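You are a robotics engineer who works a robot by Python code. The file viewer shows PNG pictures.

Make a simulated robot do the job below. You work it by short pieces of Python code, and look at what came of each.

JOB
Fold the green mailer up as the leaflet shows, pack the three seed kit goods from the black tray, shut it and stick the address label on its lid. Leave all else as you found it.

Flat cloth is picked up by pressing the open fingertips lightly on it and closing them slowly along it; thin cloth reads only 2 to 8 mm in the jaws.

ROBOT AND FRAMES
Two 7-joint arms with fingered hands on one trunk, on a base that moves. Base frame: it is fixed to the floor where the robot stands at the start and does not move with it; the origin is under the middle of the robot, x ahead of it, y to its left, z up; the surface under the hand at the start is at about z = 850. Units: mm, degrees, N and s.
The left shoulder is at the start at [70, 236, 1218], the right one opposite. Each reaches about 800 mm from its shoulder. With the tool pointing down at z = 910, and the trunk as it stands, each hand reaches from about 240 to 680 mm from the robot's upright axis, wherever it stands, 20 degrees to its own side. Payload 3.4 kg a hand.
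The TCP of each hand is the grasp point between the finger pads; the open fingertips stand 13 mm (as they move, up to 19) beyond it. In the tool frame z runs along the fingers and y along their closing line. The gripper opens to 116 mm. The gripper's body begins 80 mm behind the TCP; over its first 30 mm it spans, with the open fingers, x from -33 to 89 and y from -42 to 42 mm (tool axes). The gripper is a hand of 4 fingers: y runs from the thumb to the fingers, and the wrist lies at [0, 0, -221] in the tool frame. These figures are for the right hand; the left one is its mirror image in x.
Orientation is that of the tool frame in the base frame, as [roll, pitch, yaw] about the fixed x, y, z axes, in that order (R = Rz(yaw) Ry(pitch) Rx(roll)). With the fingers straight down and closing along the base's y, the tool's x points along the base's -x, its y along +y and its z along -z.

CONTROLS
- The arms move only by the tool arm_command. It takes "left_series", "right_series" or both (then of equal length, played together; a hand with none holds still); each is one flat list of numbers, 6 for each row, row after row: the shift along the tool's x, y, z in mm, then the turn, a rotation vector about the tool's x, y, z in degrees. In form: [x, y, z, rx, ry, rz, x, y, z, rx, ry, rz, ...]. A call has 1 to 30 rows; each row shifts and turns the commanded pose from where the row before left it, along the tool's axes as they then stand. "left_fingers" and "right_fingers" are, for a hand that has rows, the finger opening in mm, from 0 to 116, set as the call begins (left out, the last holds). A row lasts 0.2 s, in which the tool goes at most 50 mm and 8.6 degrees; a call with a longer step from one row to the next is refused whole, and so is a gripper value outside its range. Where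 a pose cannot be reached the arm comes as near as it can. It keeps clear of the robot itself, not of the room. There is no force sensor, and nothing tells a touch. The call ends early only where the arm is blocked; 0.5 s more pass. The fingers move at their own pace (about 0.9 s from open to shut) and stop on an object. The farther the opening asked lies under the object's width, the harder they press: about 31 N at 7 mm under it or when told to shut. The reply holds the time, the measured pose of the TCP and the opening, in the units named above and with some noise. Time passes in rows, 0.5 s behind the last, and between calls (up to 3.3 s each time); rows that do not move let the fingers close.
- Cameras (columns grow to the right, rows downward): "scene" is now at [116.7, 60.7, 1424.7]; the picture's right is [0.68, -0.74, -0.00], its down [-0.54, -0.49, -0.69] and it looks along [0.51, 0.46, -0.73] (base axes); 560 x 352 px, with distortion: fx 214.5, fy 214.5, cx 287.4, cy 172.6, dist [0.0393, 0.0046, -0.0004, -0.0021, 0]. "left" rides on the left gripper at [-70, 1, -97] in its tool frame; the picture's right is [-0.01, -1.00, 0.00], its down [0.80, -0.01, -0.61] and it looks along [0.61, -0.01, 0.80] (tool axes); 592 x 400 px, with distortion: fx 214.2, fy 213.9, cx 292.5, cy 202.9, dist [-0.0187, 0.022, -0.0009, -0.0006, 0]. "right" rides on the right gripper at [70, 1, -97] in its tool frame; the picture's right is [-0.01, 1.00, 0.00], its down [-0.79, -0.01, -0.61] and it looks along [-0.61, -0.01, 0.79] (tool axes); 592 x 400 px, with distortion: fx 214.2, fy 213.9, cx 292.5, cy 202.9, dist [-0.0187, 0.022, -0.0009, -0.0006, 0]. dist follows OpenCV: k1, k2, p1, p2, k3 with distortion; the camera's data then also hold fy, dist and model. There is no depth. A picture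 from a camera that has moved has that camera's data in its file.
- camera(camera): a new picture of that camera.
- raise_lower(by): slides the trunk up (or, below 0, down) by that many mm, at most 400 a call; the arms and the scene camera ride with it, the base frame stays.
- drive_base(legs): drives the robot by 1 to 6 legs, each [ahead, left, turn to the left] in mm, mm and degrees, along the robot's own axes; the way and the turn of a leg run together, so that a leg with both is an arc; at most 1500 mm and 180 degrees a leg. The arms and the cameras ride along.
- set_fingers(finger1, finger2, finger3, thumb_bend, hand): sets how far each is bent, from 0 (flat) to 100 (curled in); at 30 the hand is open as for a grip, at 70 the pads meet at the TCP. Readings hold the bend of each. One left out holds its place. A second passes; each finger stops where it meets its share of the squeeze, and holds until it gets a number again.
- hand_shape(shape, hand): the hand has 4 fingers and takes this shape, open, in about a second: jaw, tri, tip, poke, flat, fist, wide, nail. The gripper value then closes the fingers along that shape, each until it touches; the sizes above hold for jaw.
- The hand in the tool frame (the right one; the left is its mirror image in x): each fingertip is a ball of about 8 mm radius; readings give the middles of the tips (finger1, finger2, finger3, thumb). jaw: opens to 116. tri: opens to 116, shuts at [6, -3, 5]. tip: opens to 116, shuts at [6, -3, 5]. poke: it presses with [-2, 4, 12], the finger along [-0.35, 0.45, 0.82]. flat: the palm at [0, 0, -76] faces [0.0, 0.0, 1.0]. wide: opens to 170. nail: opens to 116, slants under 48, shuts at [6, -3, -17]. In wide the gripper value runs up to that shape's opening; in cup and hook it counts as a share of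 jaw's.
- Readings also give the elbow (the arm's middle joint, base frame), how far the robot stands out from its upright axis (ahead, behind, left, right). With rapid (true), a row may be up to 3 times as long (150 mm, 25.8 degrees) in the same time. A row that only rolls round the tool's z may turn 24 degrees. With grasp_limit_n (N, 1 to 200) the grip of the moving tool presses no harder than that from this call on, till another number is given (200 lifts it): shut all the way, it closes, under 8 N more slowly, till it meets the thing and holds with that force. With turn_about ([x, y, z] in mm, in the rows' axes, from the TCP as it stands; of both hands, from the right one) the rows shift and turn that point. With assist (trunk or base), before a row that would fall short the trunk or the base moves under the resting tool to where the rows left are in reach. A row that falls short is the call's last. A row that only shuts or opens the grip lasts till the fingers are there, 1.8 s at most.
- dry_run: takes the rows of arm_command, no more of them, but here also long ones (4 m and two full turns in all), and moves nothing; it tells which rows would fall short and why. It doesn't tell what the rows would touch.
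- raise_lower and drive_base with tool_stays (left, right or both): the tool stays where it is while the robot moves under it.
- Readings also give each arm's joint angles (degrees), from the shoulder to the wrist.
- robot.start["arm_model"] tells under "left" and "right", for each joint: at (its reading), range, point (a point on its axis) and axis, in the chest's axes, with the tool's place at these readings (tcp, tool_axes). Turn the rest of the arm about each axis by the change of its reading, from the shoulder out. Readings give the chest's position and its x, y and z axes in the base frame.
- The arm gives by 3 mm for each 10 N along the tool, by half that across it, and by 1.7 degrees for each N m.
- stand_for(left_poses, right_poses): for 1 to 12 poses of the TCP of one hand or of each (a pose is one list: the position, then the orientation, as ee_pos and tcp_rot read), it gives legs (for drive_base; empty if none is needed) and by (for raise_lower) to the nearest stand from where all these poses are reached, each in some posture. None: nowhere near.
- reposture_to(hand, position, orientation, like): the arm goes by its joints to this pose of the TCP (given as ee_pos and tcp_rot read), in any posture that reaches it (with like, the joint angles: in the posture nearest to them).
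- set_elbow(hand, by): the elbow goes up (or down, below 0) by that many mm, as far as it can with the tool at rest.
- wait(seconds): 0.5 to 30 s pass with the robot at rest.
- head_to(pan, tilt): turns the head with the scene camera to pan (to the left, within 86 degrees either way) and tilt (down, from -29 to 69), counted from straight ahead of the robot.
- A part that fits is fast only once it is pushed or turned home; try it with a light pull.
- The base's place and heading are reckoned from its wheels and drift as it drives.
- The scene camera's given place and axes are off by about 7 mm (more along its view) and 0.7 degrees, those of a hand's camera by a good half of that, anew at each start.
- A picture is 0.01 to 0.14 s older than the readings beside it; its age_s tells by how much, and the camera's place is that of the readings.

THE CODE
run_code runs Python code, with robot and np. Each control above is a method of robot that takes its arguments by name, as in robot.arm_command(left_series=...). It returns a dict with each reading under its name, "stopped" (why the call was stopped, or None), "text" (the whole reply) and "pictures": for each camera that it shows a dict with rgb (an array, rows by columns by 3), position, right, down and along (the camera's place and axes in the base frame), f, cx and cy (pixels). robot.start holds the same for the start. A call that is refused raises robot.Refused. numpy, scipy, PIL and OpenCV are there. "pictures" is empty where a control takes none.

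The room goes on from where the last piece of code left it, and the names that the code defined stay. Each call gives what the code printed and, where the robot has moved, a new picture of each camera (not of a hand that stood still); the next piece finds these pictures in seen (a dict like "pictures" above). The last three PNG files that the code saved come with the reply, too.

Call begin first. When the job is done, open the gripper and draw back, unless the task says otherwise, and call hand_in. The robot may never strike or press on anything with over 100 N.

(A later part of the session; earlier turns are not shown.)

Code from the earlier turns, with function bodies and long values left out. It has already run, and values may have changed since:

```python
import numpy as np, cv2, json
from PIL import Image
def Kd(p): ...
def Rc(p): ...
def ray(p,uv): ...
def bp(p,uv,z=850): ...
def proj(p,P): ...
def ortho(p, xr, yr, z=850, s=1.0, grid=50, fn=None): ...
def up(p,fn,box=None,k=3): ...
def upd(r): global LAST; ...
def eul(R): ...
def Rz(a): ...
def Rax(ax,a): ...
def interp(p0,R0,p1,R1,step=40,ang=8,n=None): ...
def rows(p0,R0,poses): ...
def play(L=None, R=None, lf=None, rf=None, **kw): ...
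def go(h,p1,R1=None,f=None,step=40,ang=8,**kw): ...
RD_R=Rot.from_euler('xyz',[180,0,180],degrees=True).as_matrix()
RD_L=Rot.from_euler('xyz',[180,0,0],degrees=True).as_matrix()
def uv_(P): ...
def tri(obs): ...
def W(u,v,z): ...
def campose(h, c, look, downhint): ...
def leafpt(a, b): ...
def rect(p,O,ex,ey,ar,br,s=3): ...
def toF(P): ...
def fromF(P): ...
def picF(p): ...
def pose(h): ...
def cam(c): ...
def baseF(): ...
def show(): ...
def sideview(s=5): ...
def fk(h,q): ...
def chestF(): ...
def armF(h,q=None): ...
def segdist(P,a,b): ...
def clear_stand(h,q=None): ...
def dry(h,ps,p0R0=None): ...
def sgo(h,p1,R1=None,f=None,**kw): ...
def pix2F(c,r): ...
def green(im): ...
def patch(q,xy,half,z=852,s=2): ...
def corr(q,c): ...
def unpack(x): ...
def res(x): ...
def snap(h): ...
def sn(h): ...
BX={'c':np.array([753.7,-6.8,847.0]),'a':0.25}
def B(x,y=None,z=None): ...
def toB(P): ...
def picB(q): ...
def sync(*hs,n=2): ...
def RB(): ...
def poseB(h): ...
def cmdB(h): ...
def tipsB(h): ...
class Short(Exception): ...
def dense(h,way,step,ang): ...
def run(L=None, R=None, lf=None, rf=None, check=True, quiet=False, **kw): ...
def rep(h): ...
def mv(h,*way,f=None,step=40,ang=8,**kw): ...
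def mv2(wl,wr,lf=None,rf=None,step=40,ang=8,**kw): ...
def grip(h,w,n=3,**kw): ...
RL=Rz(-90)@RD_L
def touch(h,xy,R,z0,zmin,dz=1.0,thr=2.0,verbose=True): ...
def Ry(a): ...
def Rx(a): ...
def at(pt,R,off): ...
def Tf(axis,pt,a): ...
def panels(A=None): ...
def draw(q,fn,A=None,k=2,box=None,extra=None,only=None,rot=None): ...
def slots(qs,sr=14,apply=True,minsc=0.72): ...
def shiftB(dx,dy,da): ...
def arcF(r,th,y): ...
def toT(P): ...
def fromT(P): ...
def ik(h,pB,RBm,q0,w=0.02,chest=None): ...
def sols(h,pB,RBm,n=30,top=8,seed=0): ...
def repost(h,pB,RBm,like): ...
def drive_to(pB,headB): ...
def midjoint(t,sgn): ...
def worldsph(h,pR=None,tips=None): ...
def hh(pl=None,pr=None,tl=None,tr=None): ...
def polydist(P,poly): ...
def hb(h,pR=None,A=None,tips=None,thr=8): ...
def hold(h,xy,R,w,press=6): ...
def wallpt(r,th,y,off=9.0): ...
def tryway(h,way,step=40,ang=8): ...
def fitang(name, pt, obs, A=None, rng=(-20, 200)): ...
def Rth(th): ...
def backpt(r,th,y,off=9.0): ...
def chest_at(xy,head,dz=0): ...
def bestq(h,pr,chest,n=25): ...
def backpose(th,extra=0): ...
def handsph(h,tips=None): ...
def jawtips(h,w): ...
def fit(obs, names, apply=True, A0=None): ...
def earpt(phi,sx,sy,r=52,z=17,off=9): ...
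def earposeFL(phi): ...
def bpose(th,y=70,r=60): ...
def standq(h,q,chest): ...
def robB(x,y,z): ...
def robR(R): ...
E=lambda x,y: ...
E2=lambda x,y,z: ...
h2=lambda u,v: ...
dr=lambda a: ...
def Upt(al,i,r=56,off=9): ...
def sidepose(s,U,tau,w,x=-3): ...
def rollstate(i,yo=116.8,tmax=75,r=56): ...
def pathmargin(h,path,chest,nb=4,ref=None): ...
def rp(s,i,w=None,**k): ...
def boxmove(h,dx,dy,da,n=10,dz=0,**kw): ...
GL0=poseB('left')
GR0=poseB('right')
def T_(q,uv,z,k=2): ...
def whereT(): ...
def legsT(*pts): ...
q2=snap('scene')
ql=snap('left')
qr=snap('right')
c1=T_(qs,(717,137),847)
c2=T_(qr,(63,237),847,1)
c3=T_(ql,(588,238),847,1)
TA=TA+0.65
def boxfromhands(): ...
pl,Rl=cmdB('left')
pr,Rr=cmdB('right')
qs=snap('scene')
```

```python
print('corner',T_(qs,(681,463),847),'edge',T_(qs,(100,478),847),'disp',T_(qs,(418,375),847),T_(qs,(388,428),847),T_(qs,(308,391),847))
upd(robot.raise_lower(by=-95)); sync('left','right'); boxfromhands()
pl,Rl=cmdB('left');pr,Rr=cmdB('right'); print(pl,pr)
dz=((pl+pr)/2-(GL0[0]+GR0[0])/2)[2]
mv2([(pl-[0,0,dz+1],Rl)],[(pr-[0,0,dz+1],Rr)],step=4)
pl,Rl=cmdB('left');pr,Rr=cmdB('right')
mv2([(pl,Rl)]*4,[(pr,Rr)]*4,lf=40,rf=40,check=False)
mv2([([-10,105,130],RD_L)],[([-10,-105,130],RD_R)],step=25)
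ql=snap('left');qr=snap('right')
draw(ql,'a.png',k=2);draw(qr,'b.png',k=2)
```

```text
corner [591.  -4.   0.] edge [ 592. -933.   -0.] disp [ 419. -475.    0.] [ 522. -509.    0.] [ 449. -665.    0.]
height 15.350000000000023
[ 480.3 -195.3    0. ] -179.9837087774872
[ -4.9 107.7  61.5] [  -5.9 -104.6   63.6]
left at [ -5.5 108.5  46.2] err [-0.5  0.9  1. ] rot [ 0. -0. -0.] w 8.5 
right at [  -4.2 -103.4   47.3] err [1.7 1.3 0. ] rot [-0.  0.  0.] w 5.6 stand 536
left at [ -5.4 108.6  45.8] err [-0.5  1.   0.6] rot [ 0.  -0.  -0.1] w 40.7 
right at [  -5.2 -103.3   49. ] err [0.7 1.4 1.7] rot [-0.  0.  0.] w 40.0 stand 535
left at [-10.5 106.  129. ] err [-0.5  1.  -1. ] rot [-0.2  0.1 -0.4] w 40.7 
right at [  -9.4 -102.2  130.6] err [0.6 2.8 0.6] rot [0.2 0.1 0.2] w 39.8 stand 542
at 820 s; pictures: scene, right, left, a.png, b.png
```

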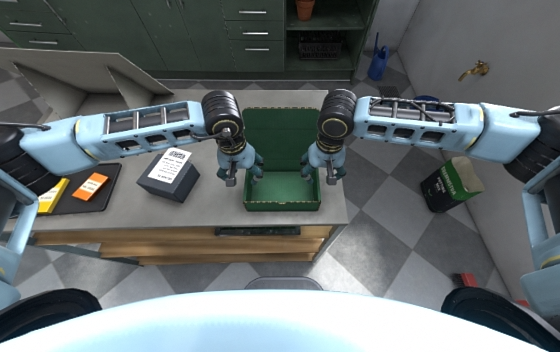

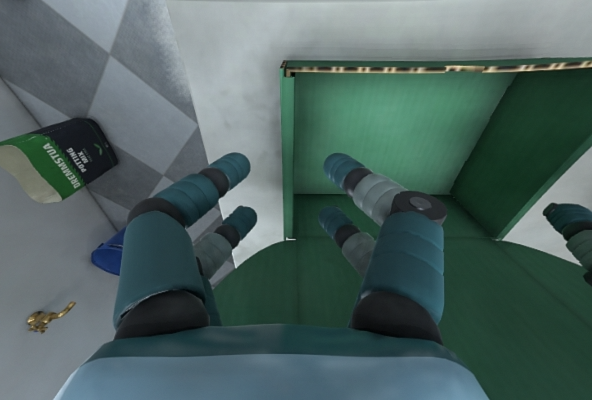

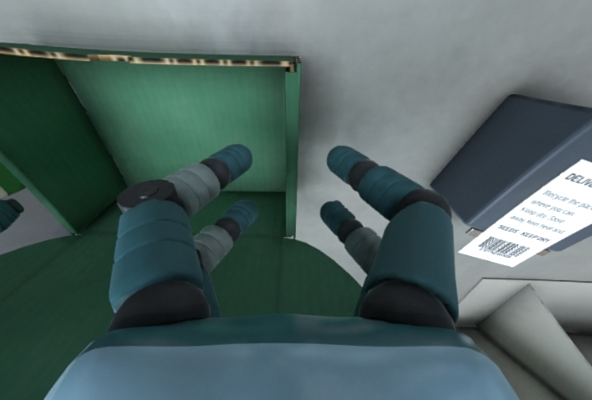

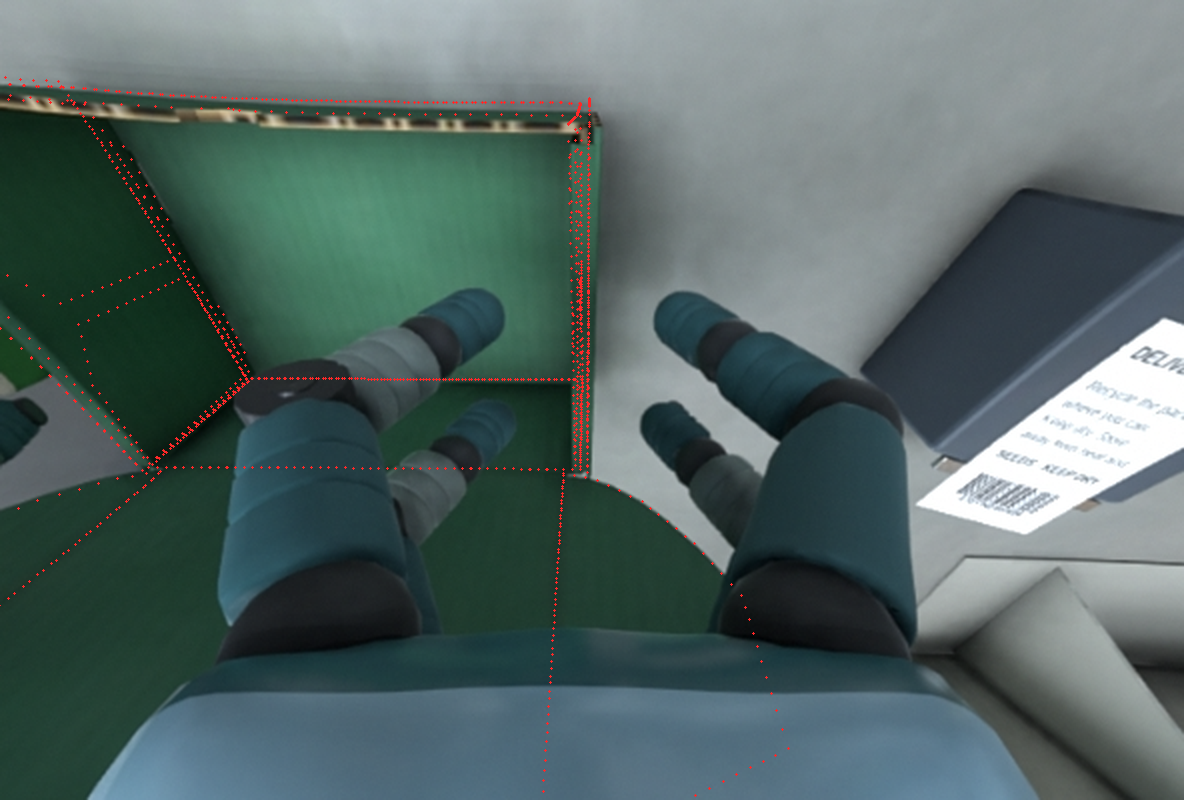

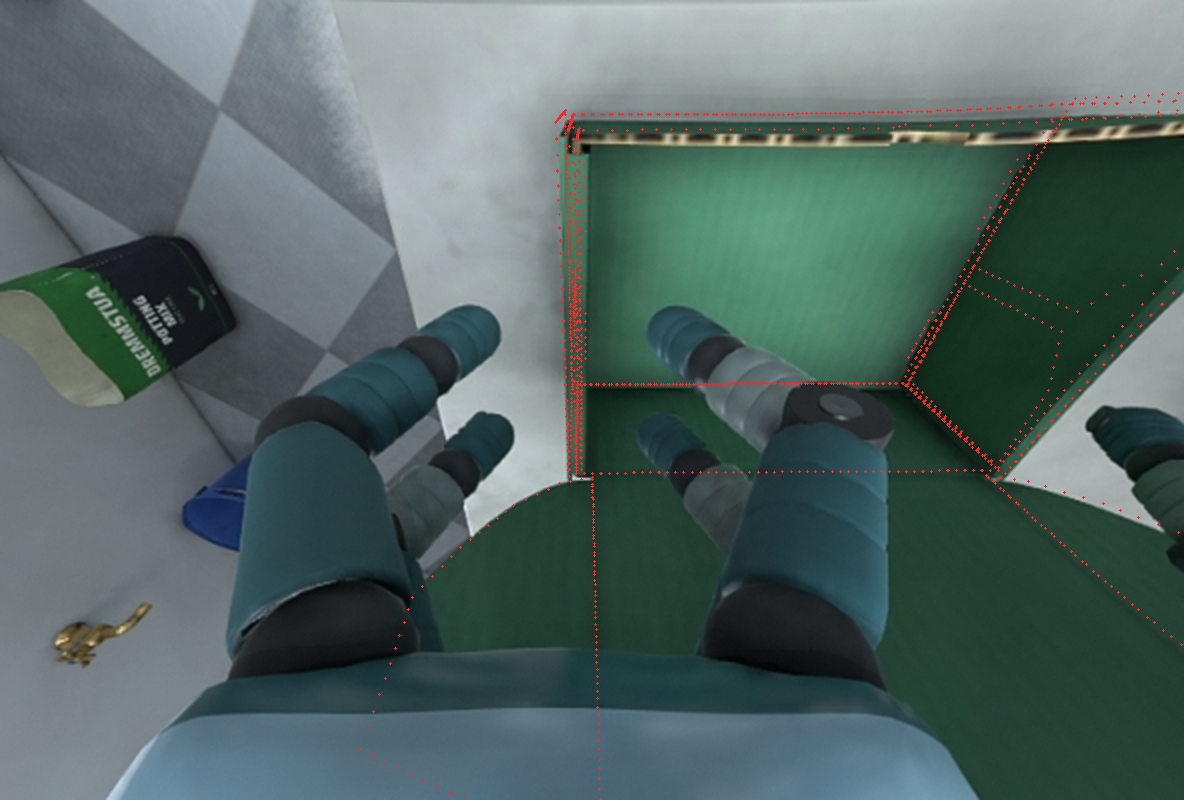

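```python
shiftB(3.5,2,0)
mv2([([-55,140,160],RD_L)],[([-55,-140,160],RD_R)],lf=90,rf=90)
bb,hd=baseF(); print(toB([*bb,847]),hd-BX['a'])
drive_to([-424,670],0)
ql=snap('left');qr=snap('right');qs=snap('scene')
up(ql,'a.png',None,2);up(qr,'b.png',None,2);up(qs,'c.png',(150,100,430,270),4)
rep('left');rep('right')
```

```text
box {'c': array([954., -28., 847.]), 'a': np.float64(-194.11518354551205)}
left at [-55.  139.6 160.6] err [ 0.  -0.4  0.6] rot [-0.2  0.1 -0.4] w 89.3 
right at [ -55.8 -138.2  161.1] err [-0.8  1.8  1.1] rot [0.1 0.2 0.2] w 91.3 stand 591
[-425.5    4.6    0. ] 359.315183545512
base in B [-428.1  660.3] 360.01518354551206
left at [-58.1 801.4 159.9] err [-0.  -0.1  0. ] rot [-0.  0. -0.] w 89.3 
right at [-55.4 521.8 160.9] err [-0.  -0.1  0. ] rot [ 0.  0. -0.] w 91.3 stand 287
at 827 s; pictures: scene, right, left, a.png, b.png, c.png
```

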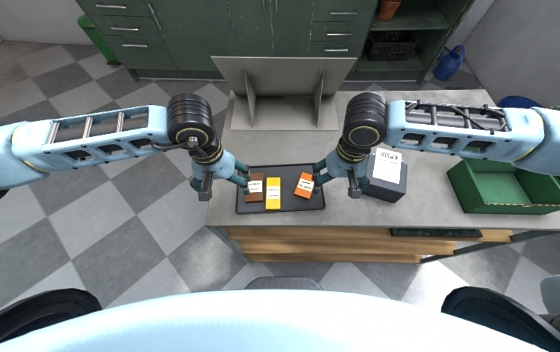

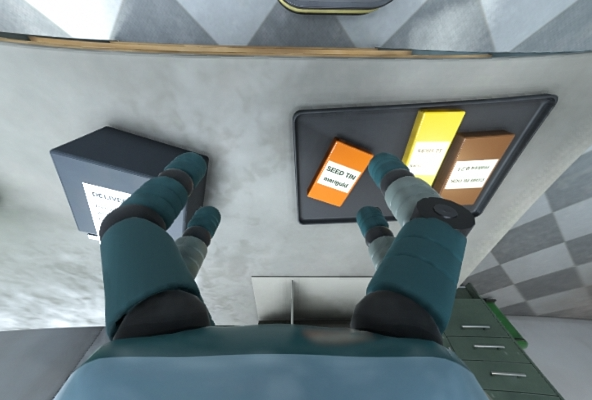

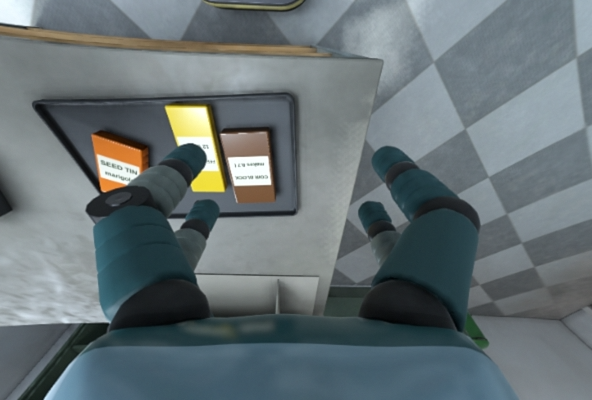

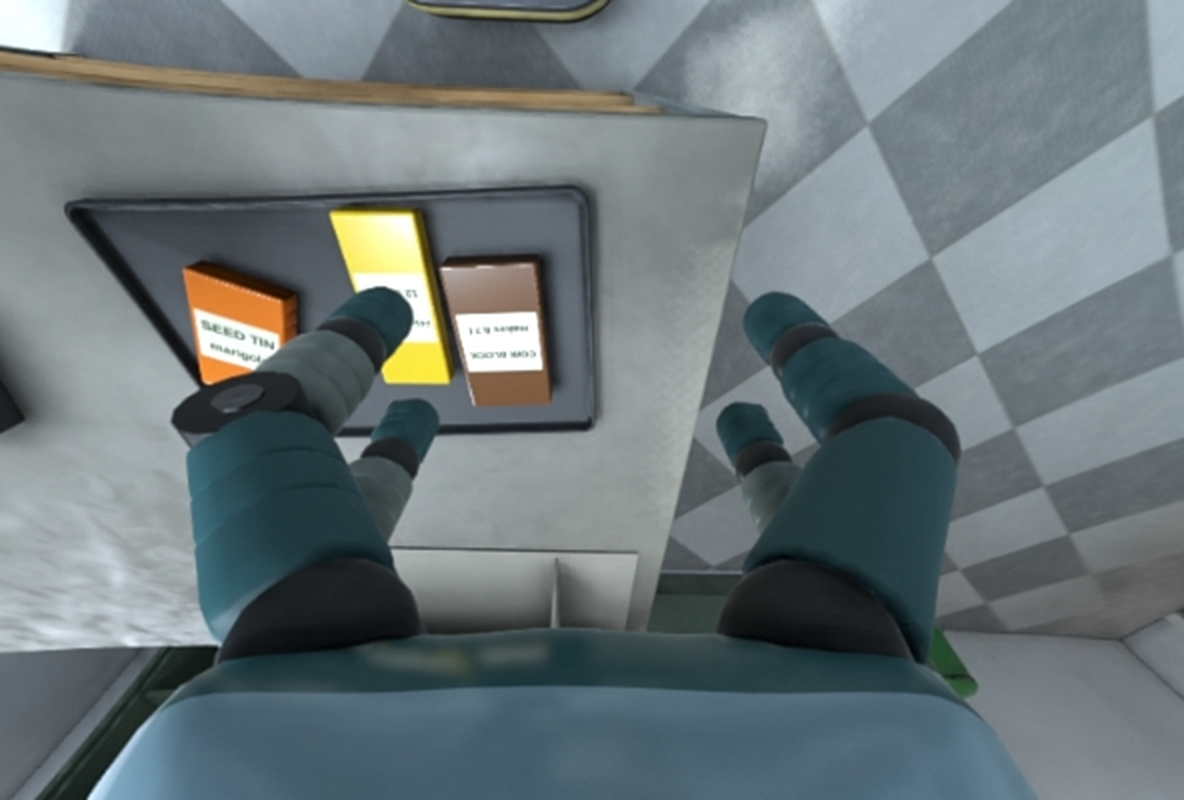

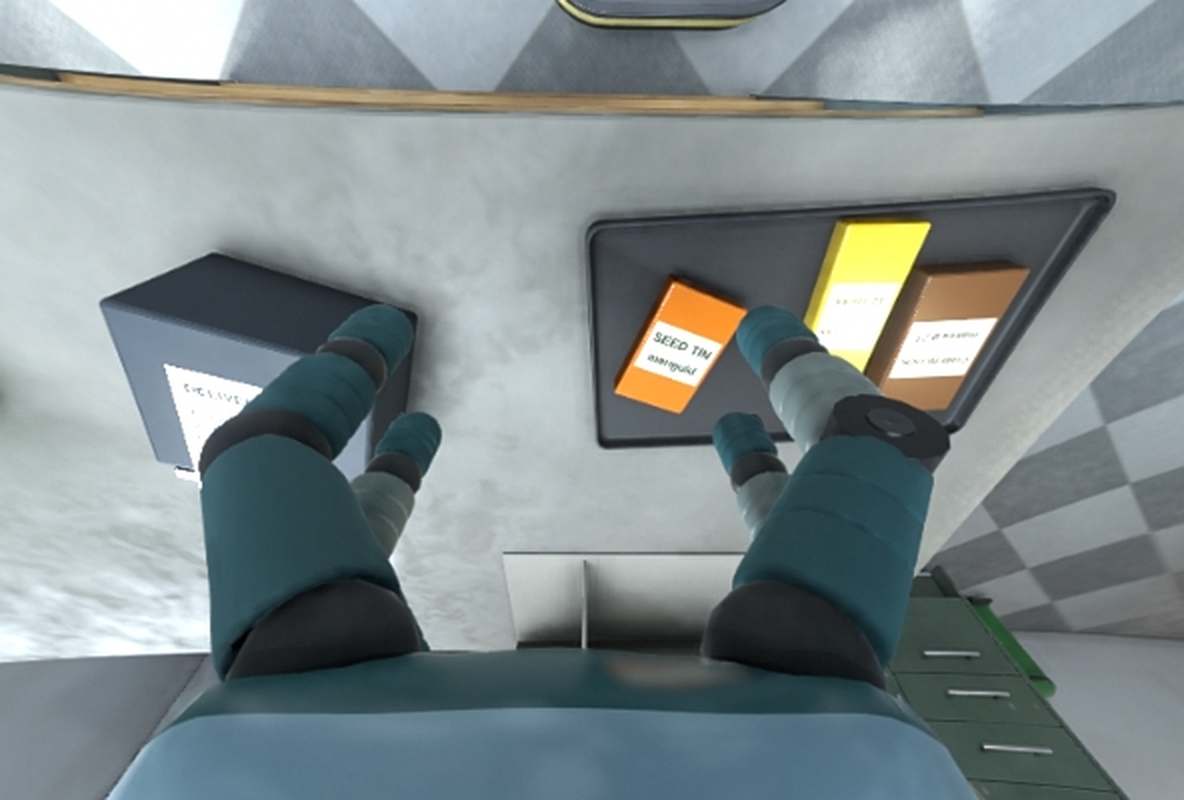

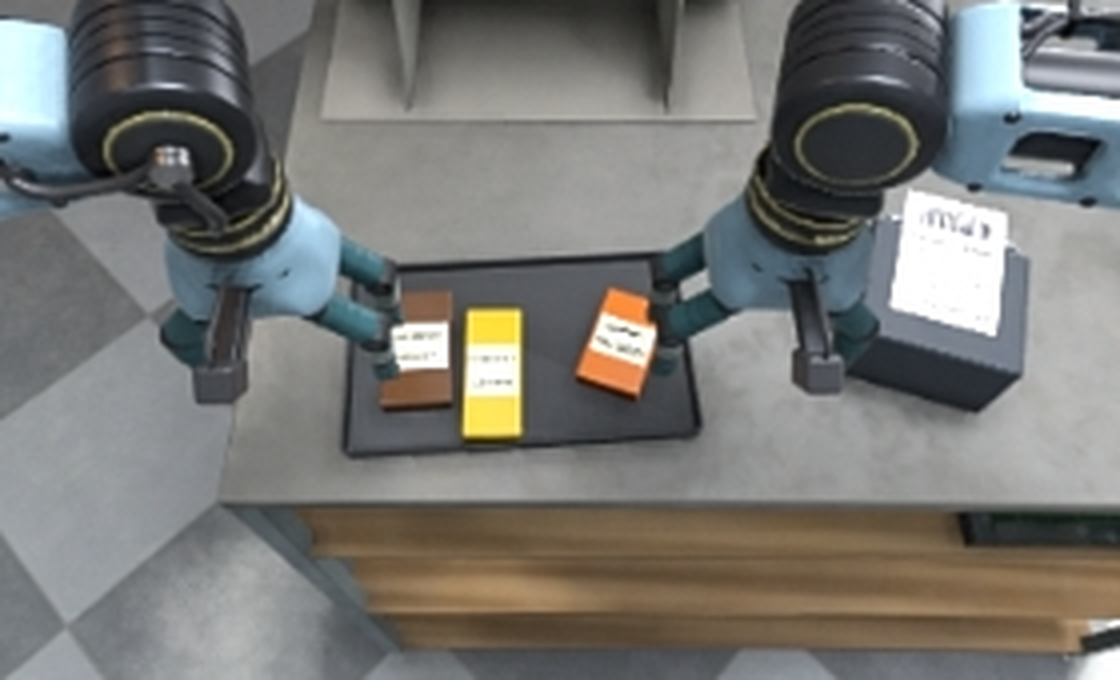

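```python
def tr2(a,b):
    r=tri([(ql,h2(*a)),(qr,h2(*b))]); return r
for n,a,b in[('Ynr',(330,210),(849,222)),('Ynl',(414,209),(931,222)),('Bnr',(441,266),(931,275)),('Bnl',(537,264),(1031,268)),('Onr',(183,270),(673,280)),('Onl',(284,300),(749,311)),('Ofr',(203,385),(614,392)),('trayNR',(66,205),(590,225)),('trayNL',(588,186),(1113,190)),('trayFL',(596,430),(950,432))]:
    r=tr2(a,b); print(n,toB(r[0] if isinstance(r,tuple) else r), r[1:] if isinstance(r,tuple) else '')
```

```text
Ynr [-69.1 668.1  15.4] ([array([0.2, 0.9]), array([ 0.2, -0.9])],)
Ynl [-69.8 712.1  14.9] ([array([0.2, 1.7]), array([ 0.5, -1.6])],)
Bnr [-42.3 722.4  20.1] ([array([0.1, 0.9]), array([ 0.2, -0.9])],)
Bnl [-44.9 775.8  19.2] ([array([0. , 0.3]), array([ 0.1, -0.3])],)
Onr [-36.7 577.3  18.4] ([array([-0. , -0.1]), array([-0. ,  0.1])],)
Onl [-19.2 625.4  18.4] ([array([0.1, 0.9]), array([ 0.1, -0.9])],)
Ofr [ 41.8 547.2  19. ] ([array([-0. , -0.2]), array([0. , 0.2])],)
trayNR [-64.3 529.5   8.5] ([array([0.3, 0.5]), array([ 0. , -0.5])],)
trayNL [-81.  803.3   5.3] ([array([-0. ,  1.6]), array([ 1. , -1.7])],)
trayFL [ 89.1 813.7   3.6] ([array([ 0., -0.]), array([0., 0.])],)
at 827 s; pictures: none, as the robot has not moved
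```

```python
def B_(q,uv,z,k=2): return toB(bp(q,((uv[0]+.5)/k-.5,(uv[1]+.5)/k-.5),847+z)).ravel().round(1)
Y=np.array([B_(ql,uv,15) for uv in[(330,210),(414,209),(451,382),(385,383)]])
Bn=np.array([B_(ql,uv,19.5) for uv in[(441,266),(537,264),(551,403),(476,405)]])
O=np.array([B_(qr,uv,18.5) for uv in[(673,280),(749,311),(681,413),(614,392)]])
def desc(P):
    c=P.mean(0); L=((P[2]+P[3])-(P[0]+P[1]))/2; W=((P[1]+P[2])-(P[0]+P[3]))/2
    print(c.round(1),'L',np.linalg.norm(L).round(1),'W',np.linalg.norm(W).round(1),'ang',np.degrees(np.arctan2(L[1],L[0])).round(1)); return c,np.degrees(np.arctan2(L[1],L[0]))
for P in(Y,Bn,O): print(P.tolist()); desc(P)
```

```text
[[-69.9, 668.0, 15.0], [-71.4, 712.2, 15.0], [38.5, 712.9, 15.0], [40.4, 667.6, 15.0]]
[-15.6 690.2  15. ] L 110.1 W 44.8 ang 0.1
[[-43.0, 722.3, 19.5], [-45.3, 775.9, 19.5], [51.5, 780.9, 19.5], [54.4, 728.7, 19.5]]
[  4.4 752.   19.5] L 97.3 W 53.0 ang 3.4
[[-36.8, 577.3, 18.5], [-18.1, 625.5, 18.5], [59.7, 595.6, 18.5], [41.9, 547.3, 18.5]]
[ 11.7 586.4  18.5] L 83.8 W 51.6 ang -20.9
at 827 s; pictures: none, as the robot has not moved
```

```python
RO=Rz(-20.9)@RD_R; cO=np.array([11.7,586.4,0])+Rz(-20.9)@[-15,1,0]
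RBn=Rz(3.4)@RL; cB=np.array([4.4,752,0])
mv('right',(cO+[0,0,75],RO),f=64)
mv('left',([-30,800,140],Rz(-45)@RD_L),(cB+[0,0,130],RBn),f=110)
print(hh())
qr=snap('right');ql=snap('left')
def mark(q,fn,sets,k=2,box=None):
    im=np.array(Image.fromarray(q['rgb']).resize((int(q['rgb'].shape[1]*k),int(q['rgb'].shape[0]*k)),Image.LANCZOS))
    for P,col in sets:
        for u in (proj(q,B(np.array(P,float)))+.5)*k-.5: cv2.drawMarker(im,(int(round(u[0])),int(round(u[1]))),col,cv2.MARKER_CROSS,11,1)
    if box: im=im[int(box[1]*k):int(box[3]*k),int(box[0]*k):int(box[2]*k)]
    Image.fromarray(im).save(fn)
def tipring(h,p,R,w,z=8):
    out=[]
    for t in jawtips(h,w):
        c=R@np.array(t)+p
        out+=[[c[0]+8*np.cos(a),c[1]+8*np.sin(a),z] for a in np.linspace(0,2*np.pi,9)[:-1]]
    return out
mark(qr,'a.png',[(O,(0,255,0)),(tipring('right',cO,RO,64),(255,0,255))],3,(130,40,470,320))
mark(ql,'b.png',[(Bn,(0,255,0)),(Y,(0,255,0)),(tipring('left',cB,RBn,110),(255,0,255))],3,(130,40,470,320))
```

```text
right at [ -0.4 593.4  74.6] err [ 1.5  0.7 -0.4] rot [-0.1  0.   0.1] w 64.1 stand 229
left at [  4.  752.4 129.8] err [-0.4  0.4 -0.2] rot [-0.1 -0.   0.2] w 109.5 
(46, 34, 32)
at 832 s; pictures: scene, right, left, a.png, b.png
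```

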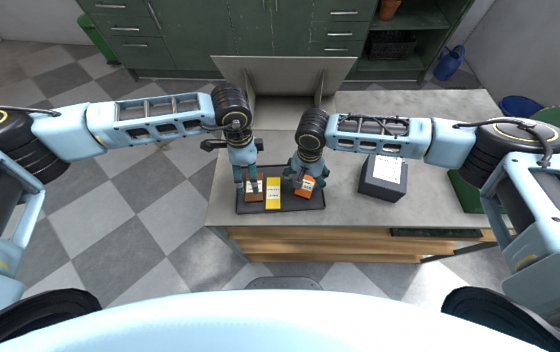

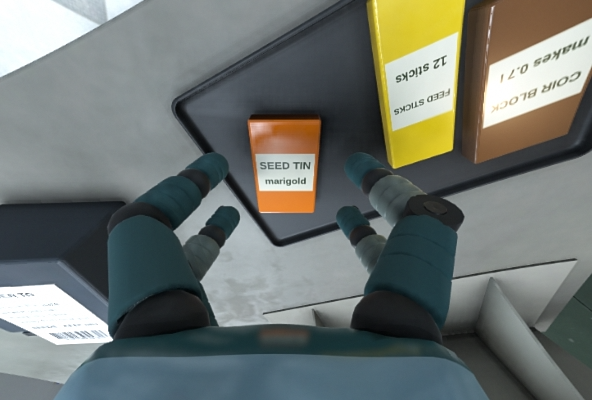

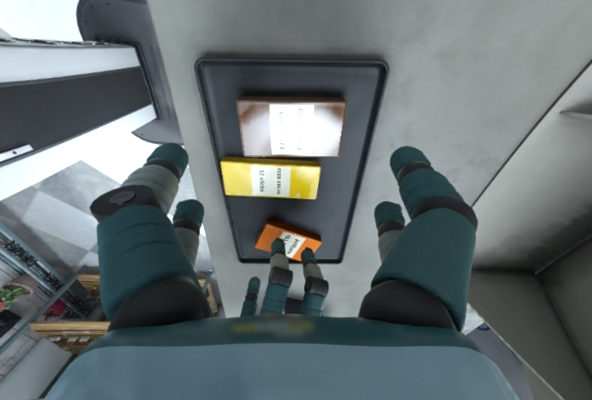

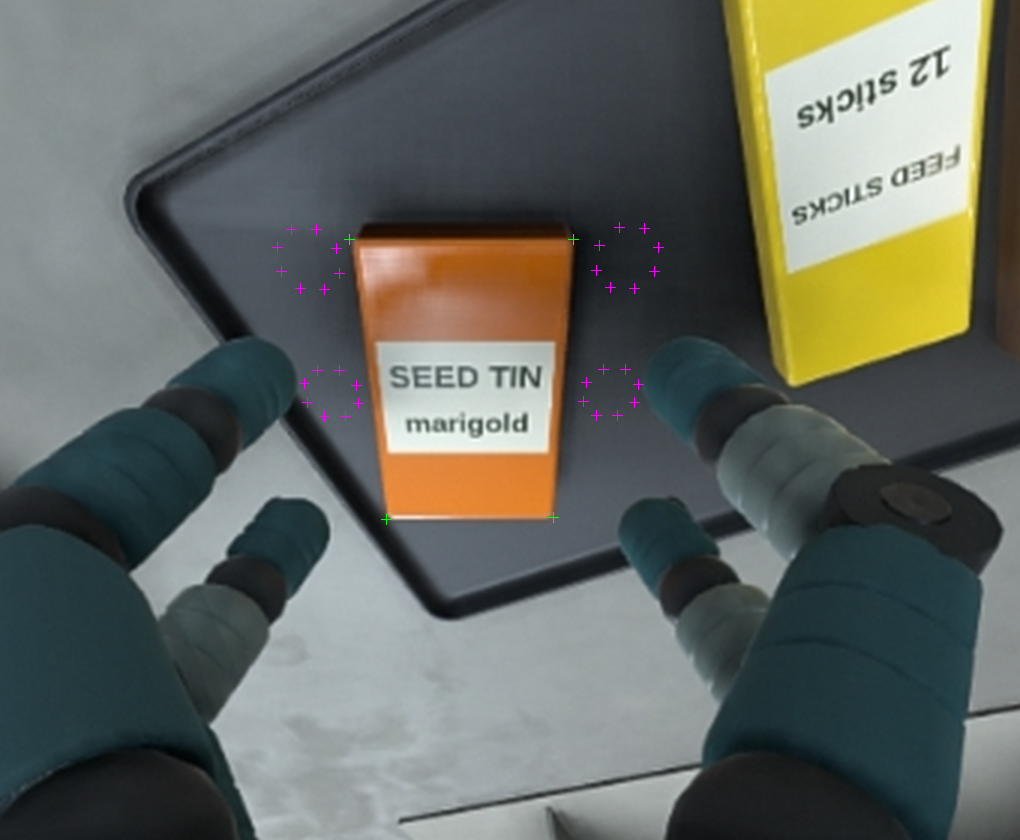

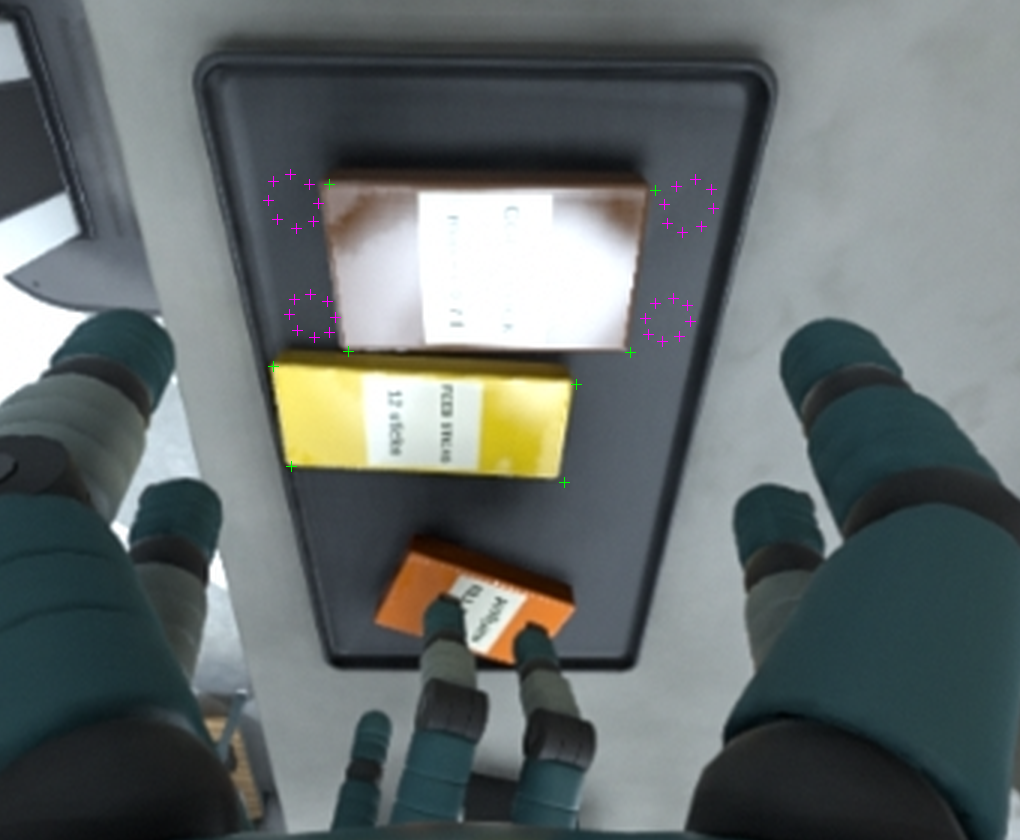

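```python
cO=np.array([11.7,586.4,0])+Rz(-20.9)@[-14,0.5,0]+[-1,-0.5,0]
mv('right',(cO+[0,0,35],RO),(cO+[0,0,22],RO),step=10)
grip('right',30,n=5,grasp_limit_n=14); print(tipsB('right').round(1).tolist())
GO=poseB('right')
mv('right',(cO+[0,0,40],RO),step=8); mv('right',([-20,560,150],RO),([-55,520,160],RD_R),step=30)
cB=np.array([2.4,752.5,0])
mv('left',(cB+[0,0,60],RBn),(cB+[0,0,35],RBn)); 
mv('left',(cB+[0,0,22],RBn),step=8)
grip('left',75,n=5,grasp_limit_n=14); print(tipsB('left').round(1).tolist())
GB=poseB('left')
mv('left',(cB+[0,0,45],RBn),step=8)
up(snap('right'),'a.png',None,2);up(snap('left'),'b.png',None,2)
```

```text
right at [ -0.5 591.4  22.1] err [1.7 0.  0.1] rot [-0.1  0.   0.1] w 64.1 stand 230
right at [ -0.4 591.6  21.6] err [ 1.8  0.2 -0.4] rot [-0.1  0.   0.1] w 46.3 stand 231
[[-6.4, 628.1, 16.7], [27.9, 614.1, 16.9], [6.3, 556.1, 16.8], [-28.5, 571.0, 17.7]]
right at [  0.1 591.1  39.6] err [ 2.3 -0.3 -0.4] rot [-0.1  0.   0.1] w 46.3 stand 229
right at [-53.6 521.  158.8] err [ 1.4  1.  -1.2] rot [ 0.2 -0.2 -0.2] w 46.3 stand 288
left at [  3.1 753.9  35.6] err [0.7 1.4 0.6] rot [-0.   0.1  0.2] w 109.5 
left at [  3.3 754.7  21.9] err [ 0.9  2.2 -0.1] rot [-0.   0.1  0.2] w 109.5 
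left at [  3.3 754.6  21.8] err [ 0.9  2.1 -0.2] rot [-0.   0.1  0.2] w 94.1 
[[-54.6, 769.9, 17.3], [-50.8, 732.6, 16.4], [58.8, 738.7, 16.2], [56.8, 776.9, 16.7]]
left at [  2.2 753.   45.9] err [-0.2  0.5  0.9] rot [-0.  -0.   0.2] w 94.1
at 845 s; pictures: scene, right, left, a.png, b.png
```

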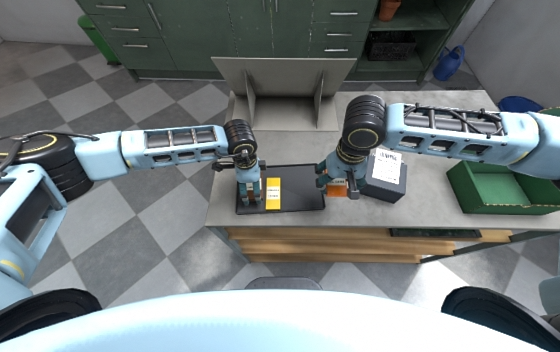

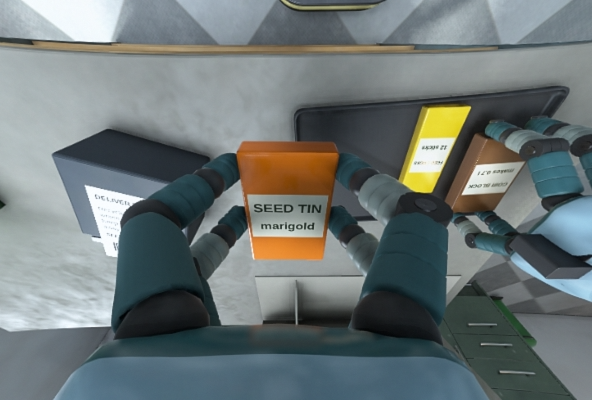

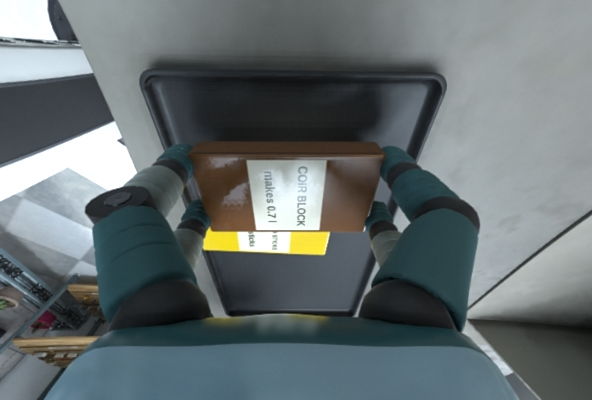

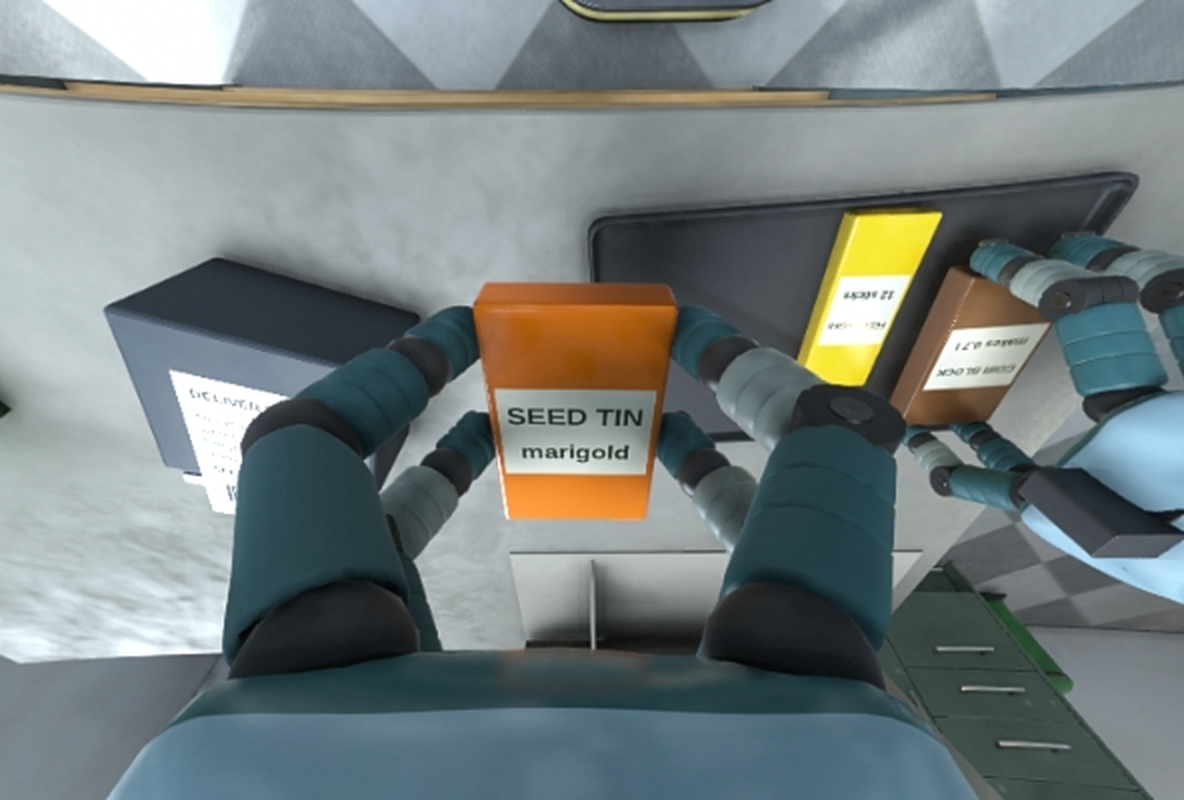

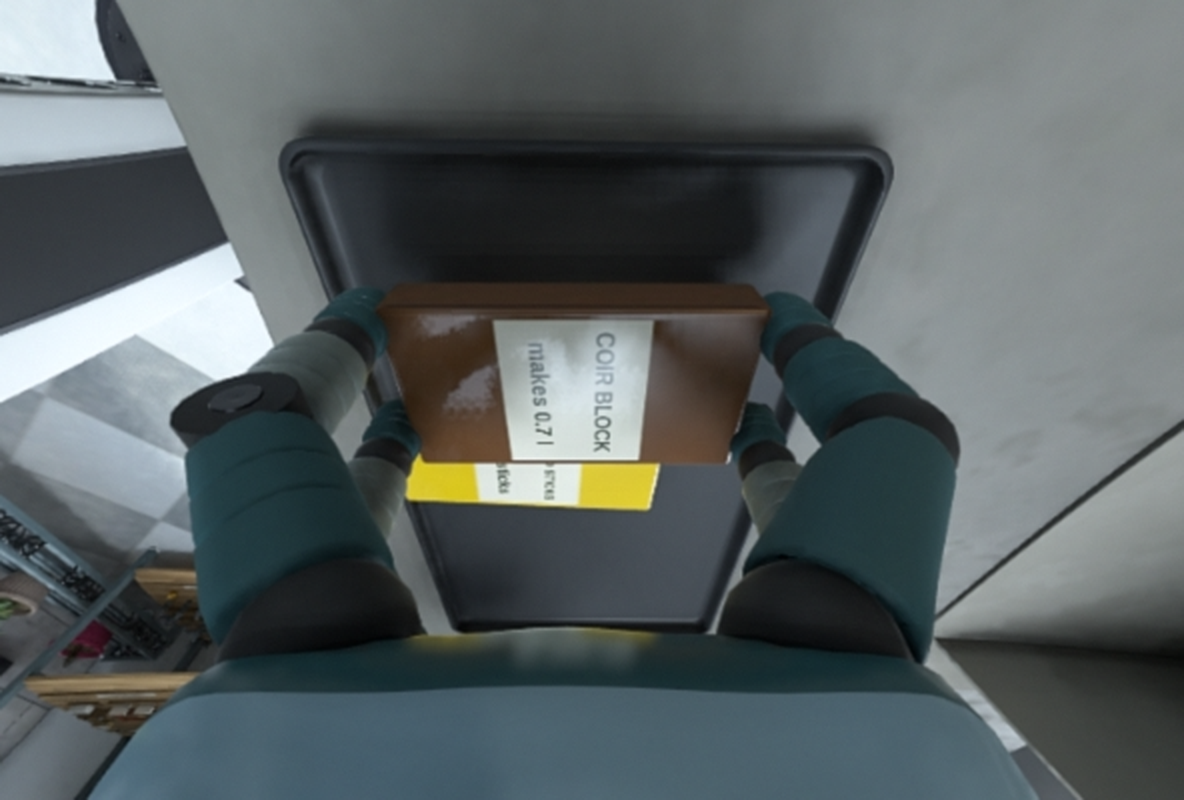

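```python
qr2=snap('right')
print('tray NR',B_(qr2,(592,222),8),'NL',B_(qr2,(1137,175),8),'Ynr',B_(qr2,(857,212),15),'Ynl',B_(qr2,(943,211),15))
mv('left',([-20,790,150],RBn),([-55,830,160],Rz(-45)@RD_L),([-55,820,160],RD_L),step=30)
ql=snap('left');qr2=snap('right'); up(ql,'a.png',None,2); up(snap('scene'),'c.png',(150,100,430,270),4)
```

```text
tray NR [-65.6 529.    8. ] NL [-80.7 803.4   8. ] Ynr [-70.6 668.6  15. ] Ynl [-70.  713.3  15. ]
left at [-54.3 821.  160.1] err [0.7 1.  0.1] rot [ 0.   0.2 -0.3] w 94.1
at 849 s; pictures: scene, left, a.png, c.png
```

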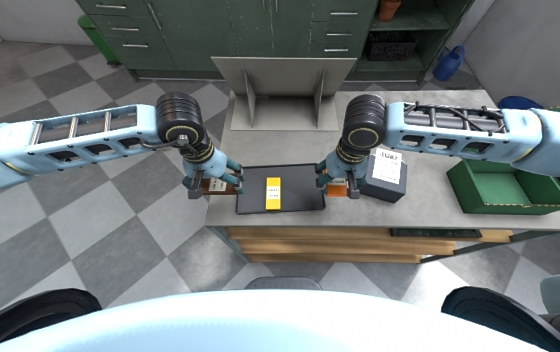

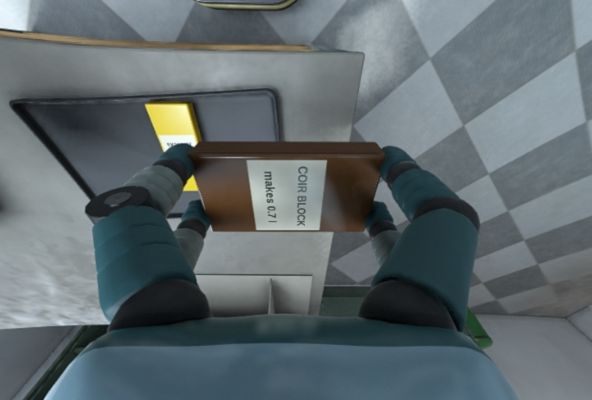

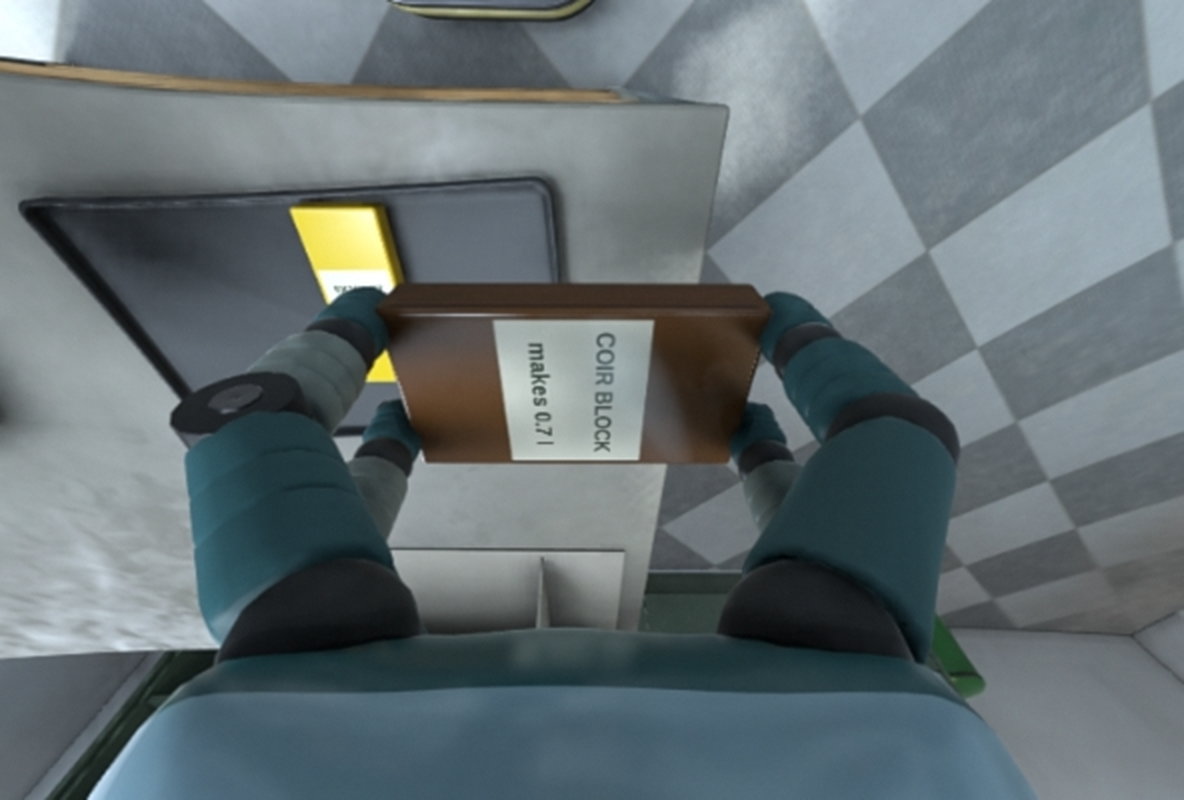

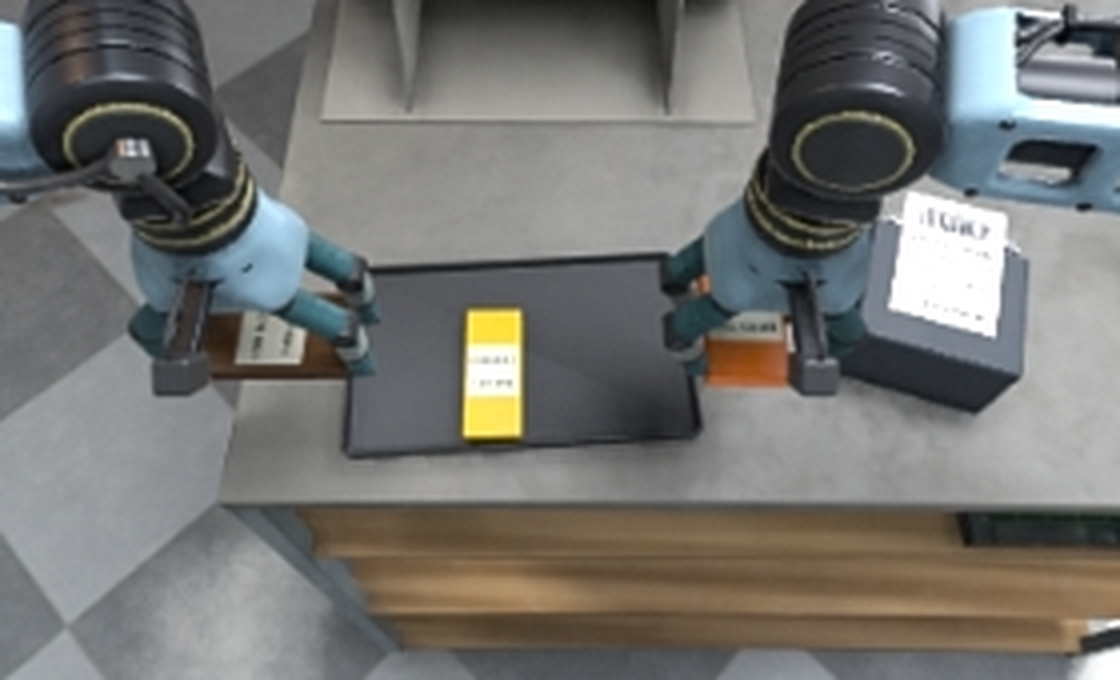

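```python
mv('left',([-50,900,160],RD_L))
drive_to([-424,10],0)
mv('right',([-25,-60,150],RD_R))
qr=snap('right');ql=snap('left');qs=snap('scene')
VIS=['base','F','Bk','lid','tuck','w','sp']
draw(qr,'a.png',k=2,only=VIS);draw(ql,'b.png',k=2,only=VIS);draw(qs,'c.png',k=5,box=(170,80,390,230),only=VIS)
```

```text
left at [-50.  900.5 160.2] err [0.  0.5 0.2] rot [ 0.   0.1 -0.3] w 94.1 
base in B [-419.7    8.1] 359.6151835455121
right at [-24.7 -60.2 149.4] err [ 0.3 -0.2 -0.6] rot [-0.1 -0.1 -0.4] w 46.4 stand 510
at 856 s; pictures: scene, right, left, a.png, b.png, c.png
```

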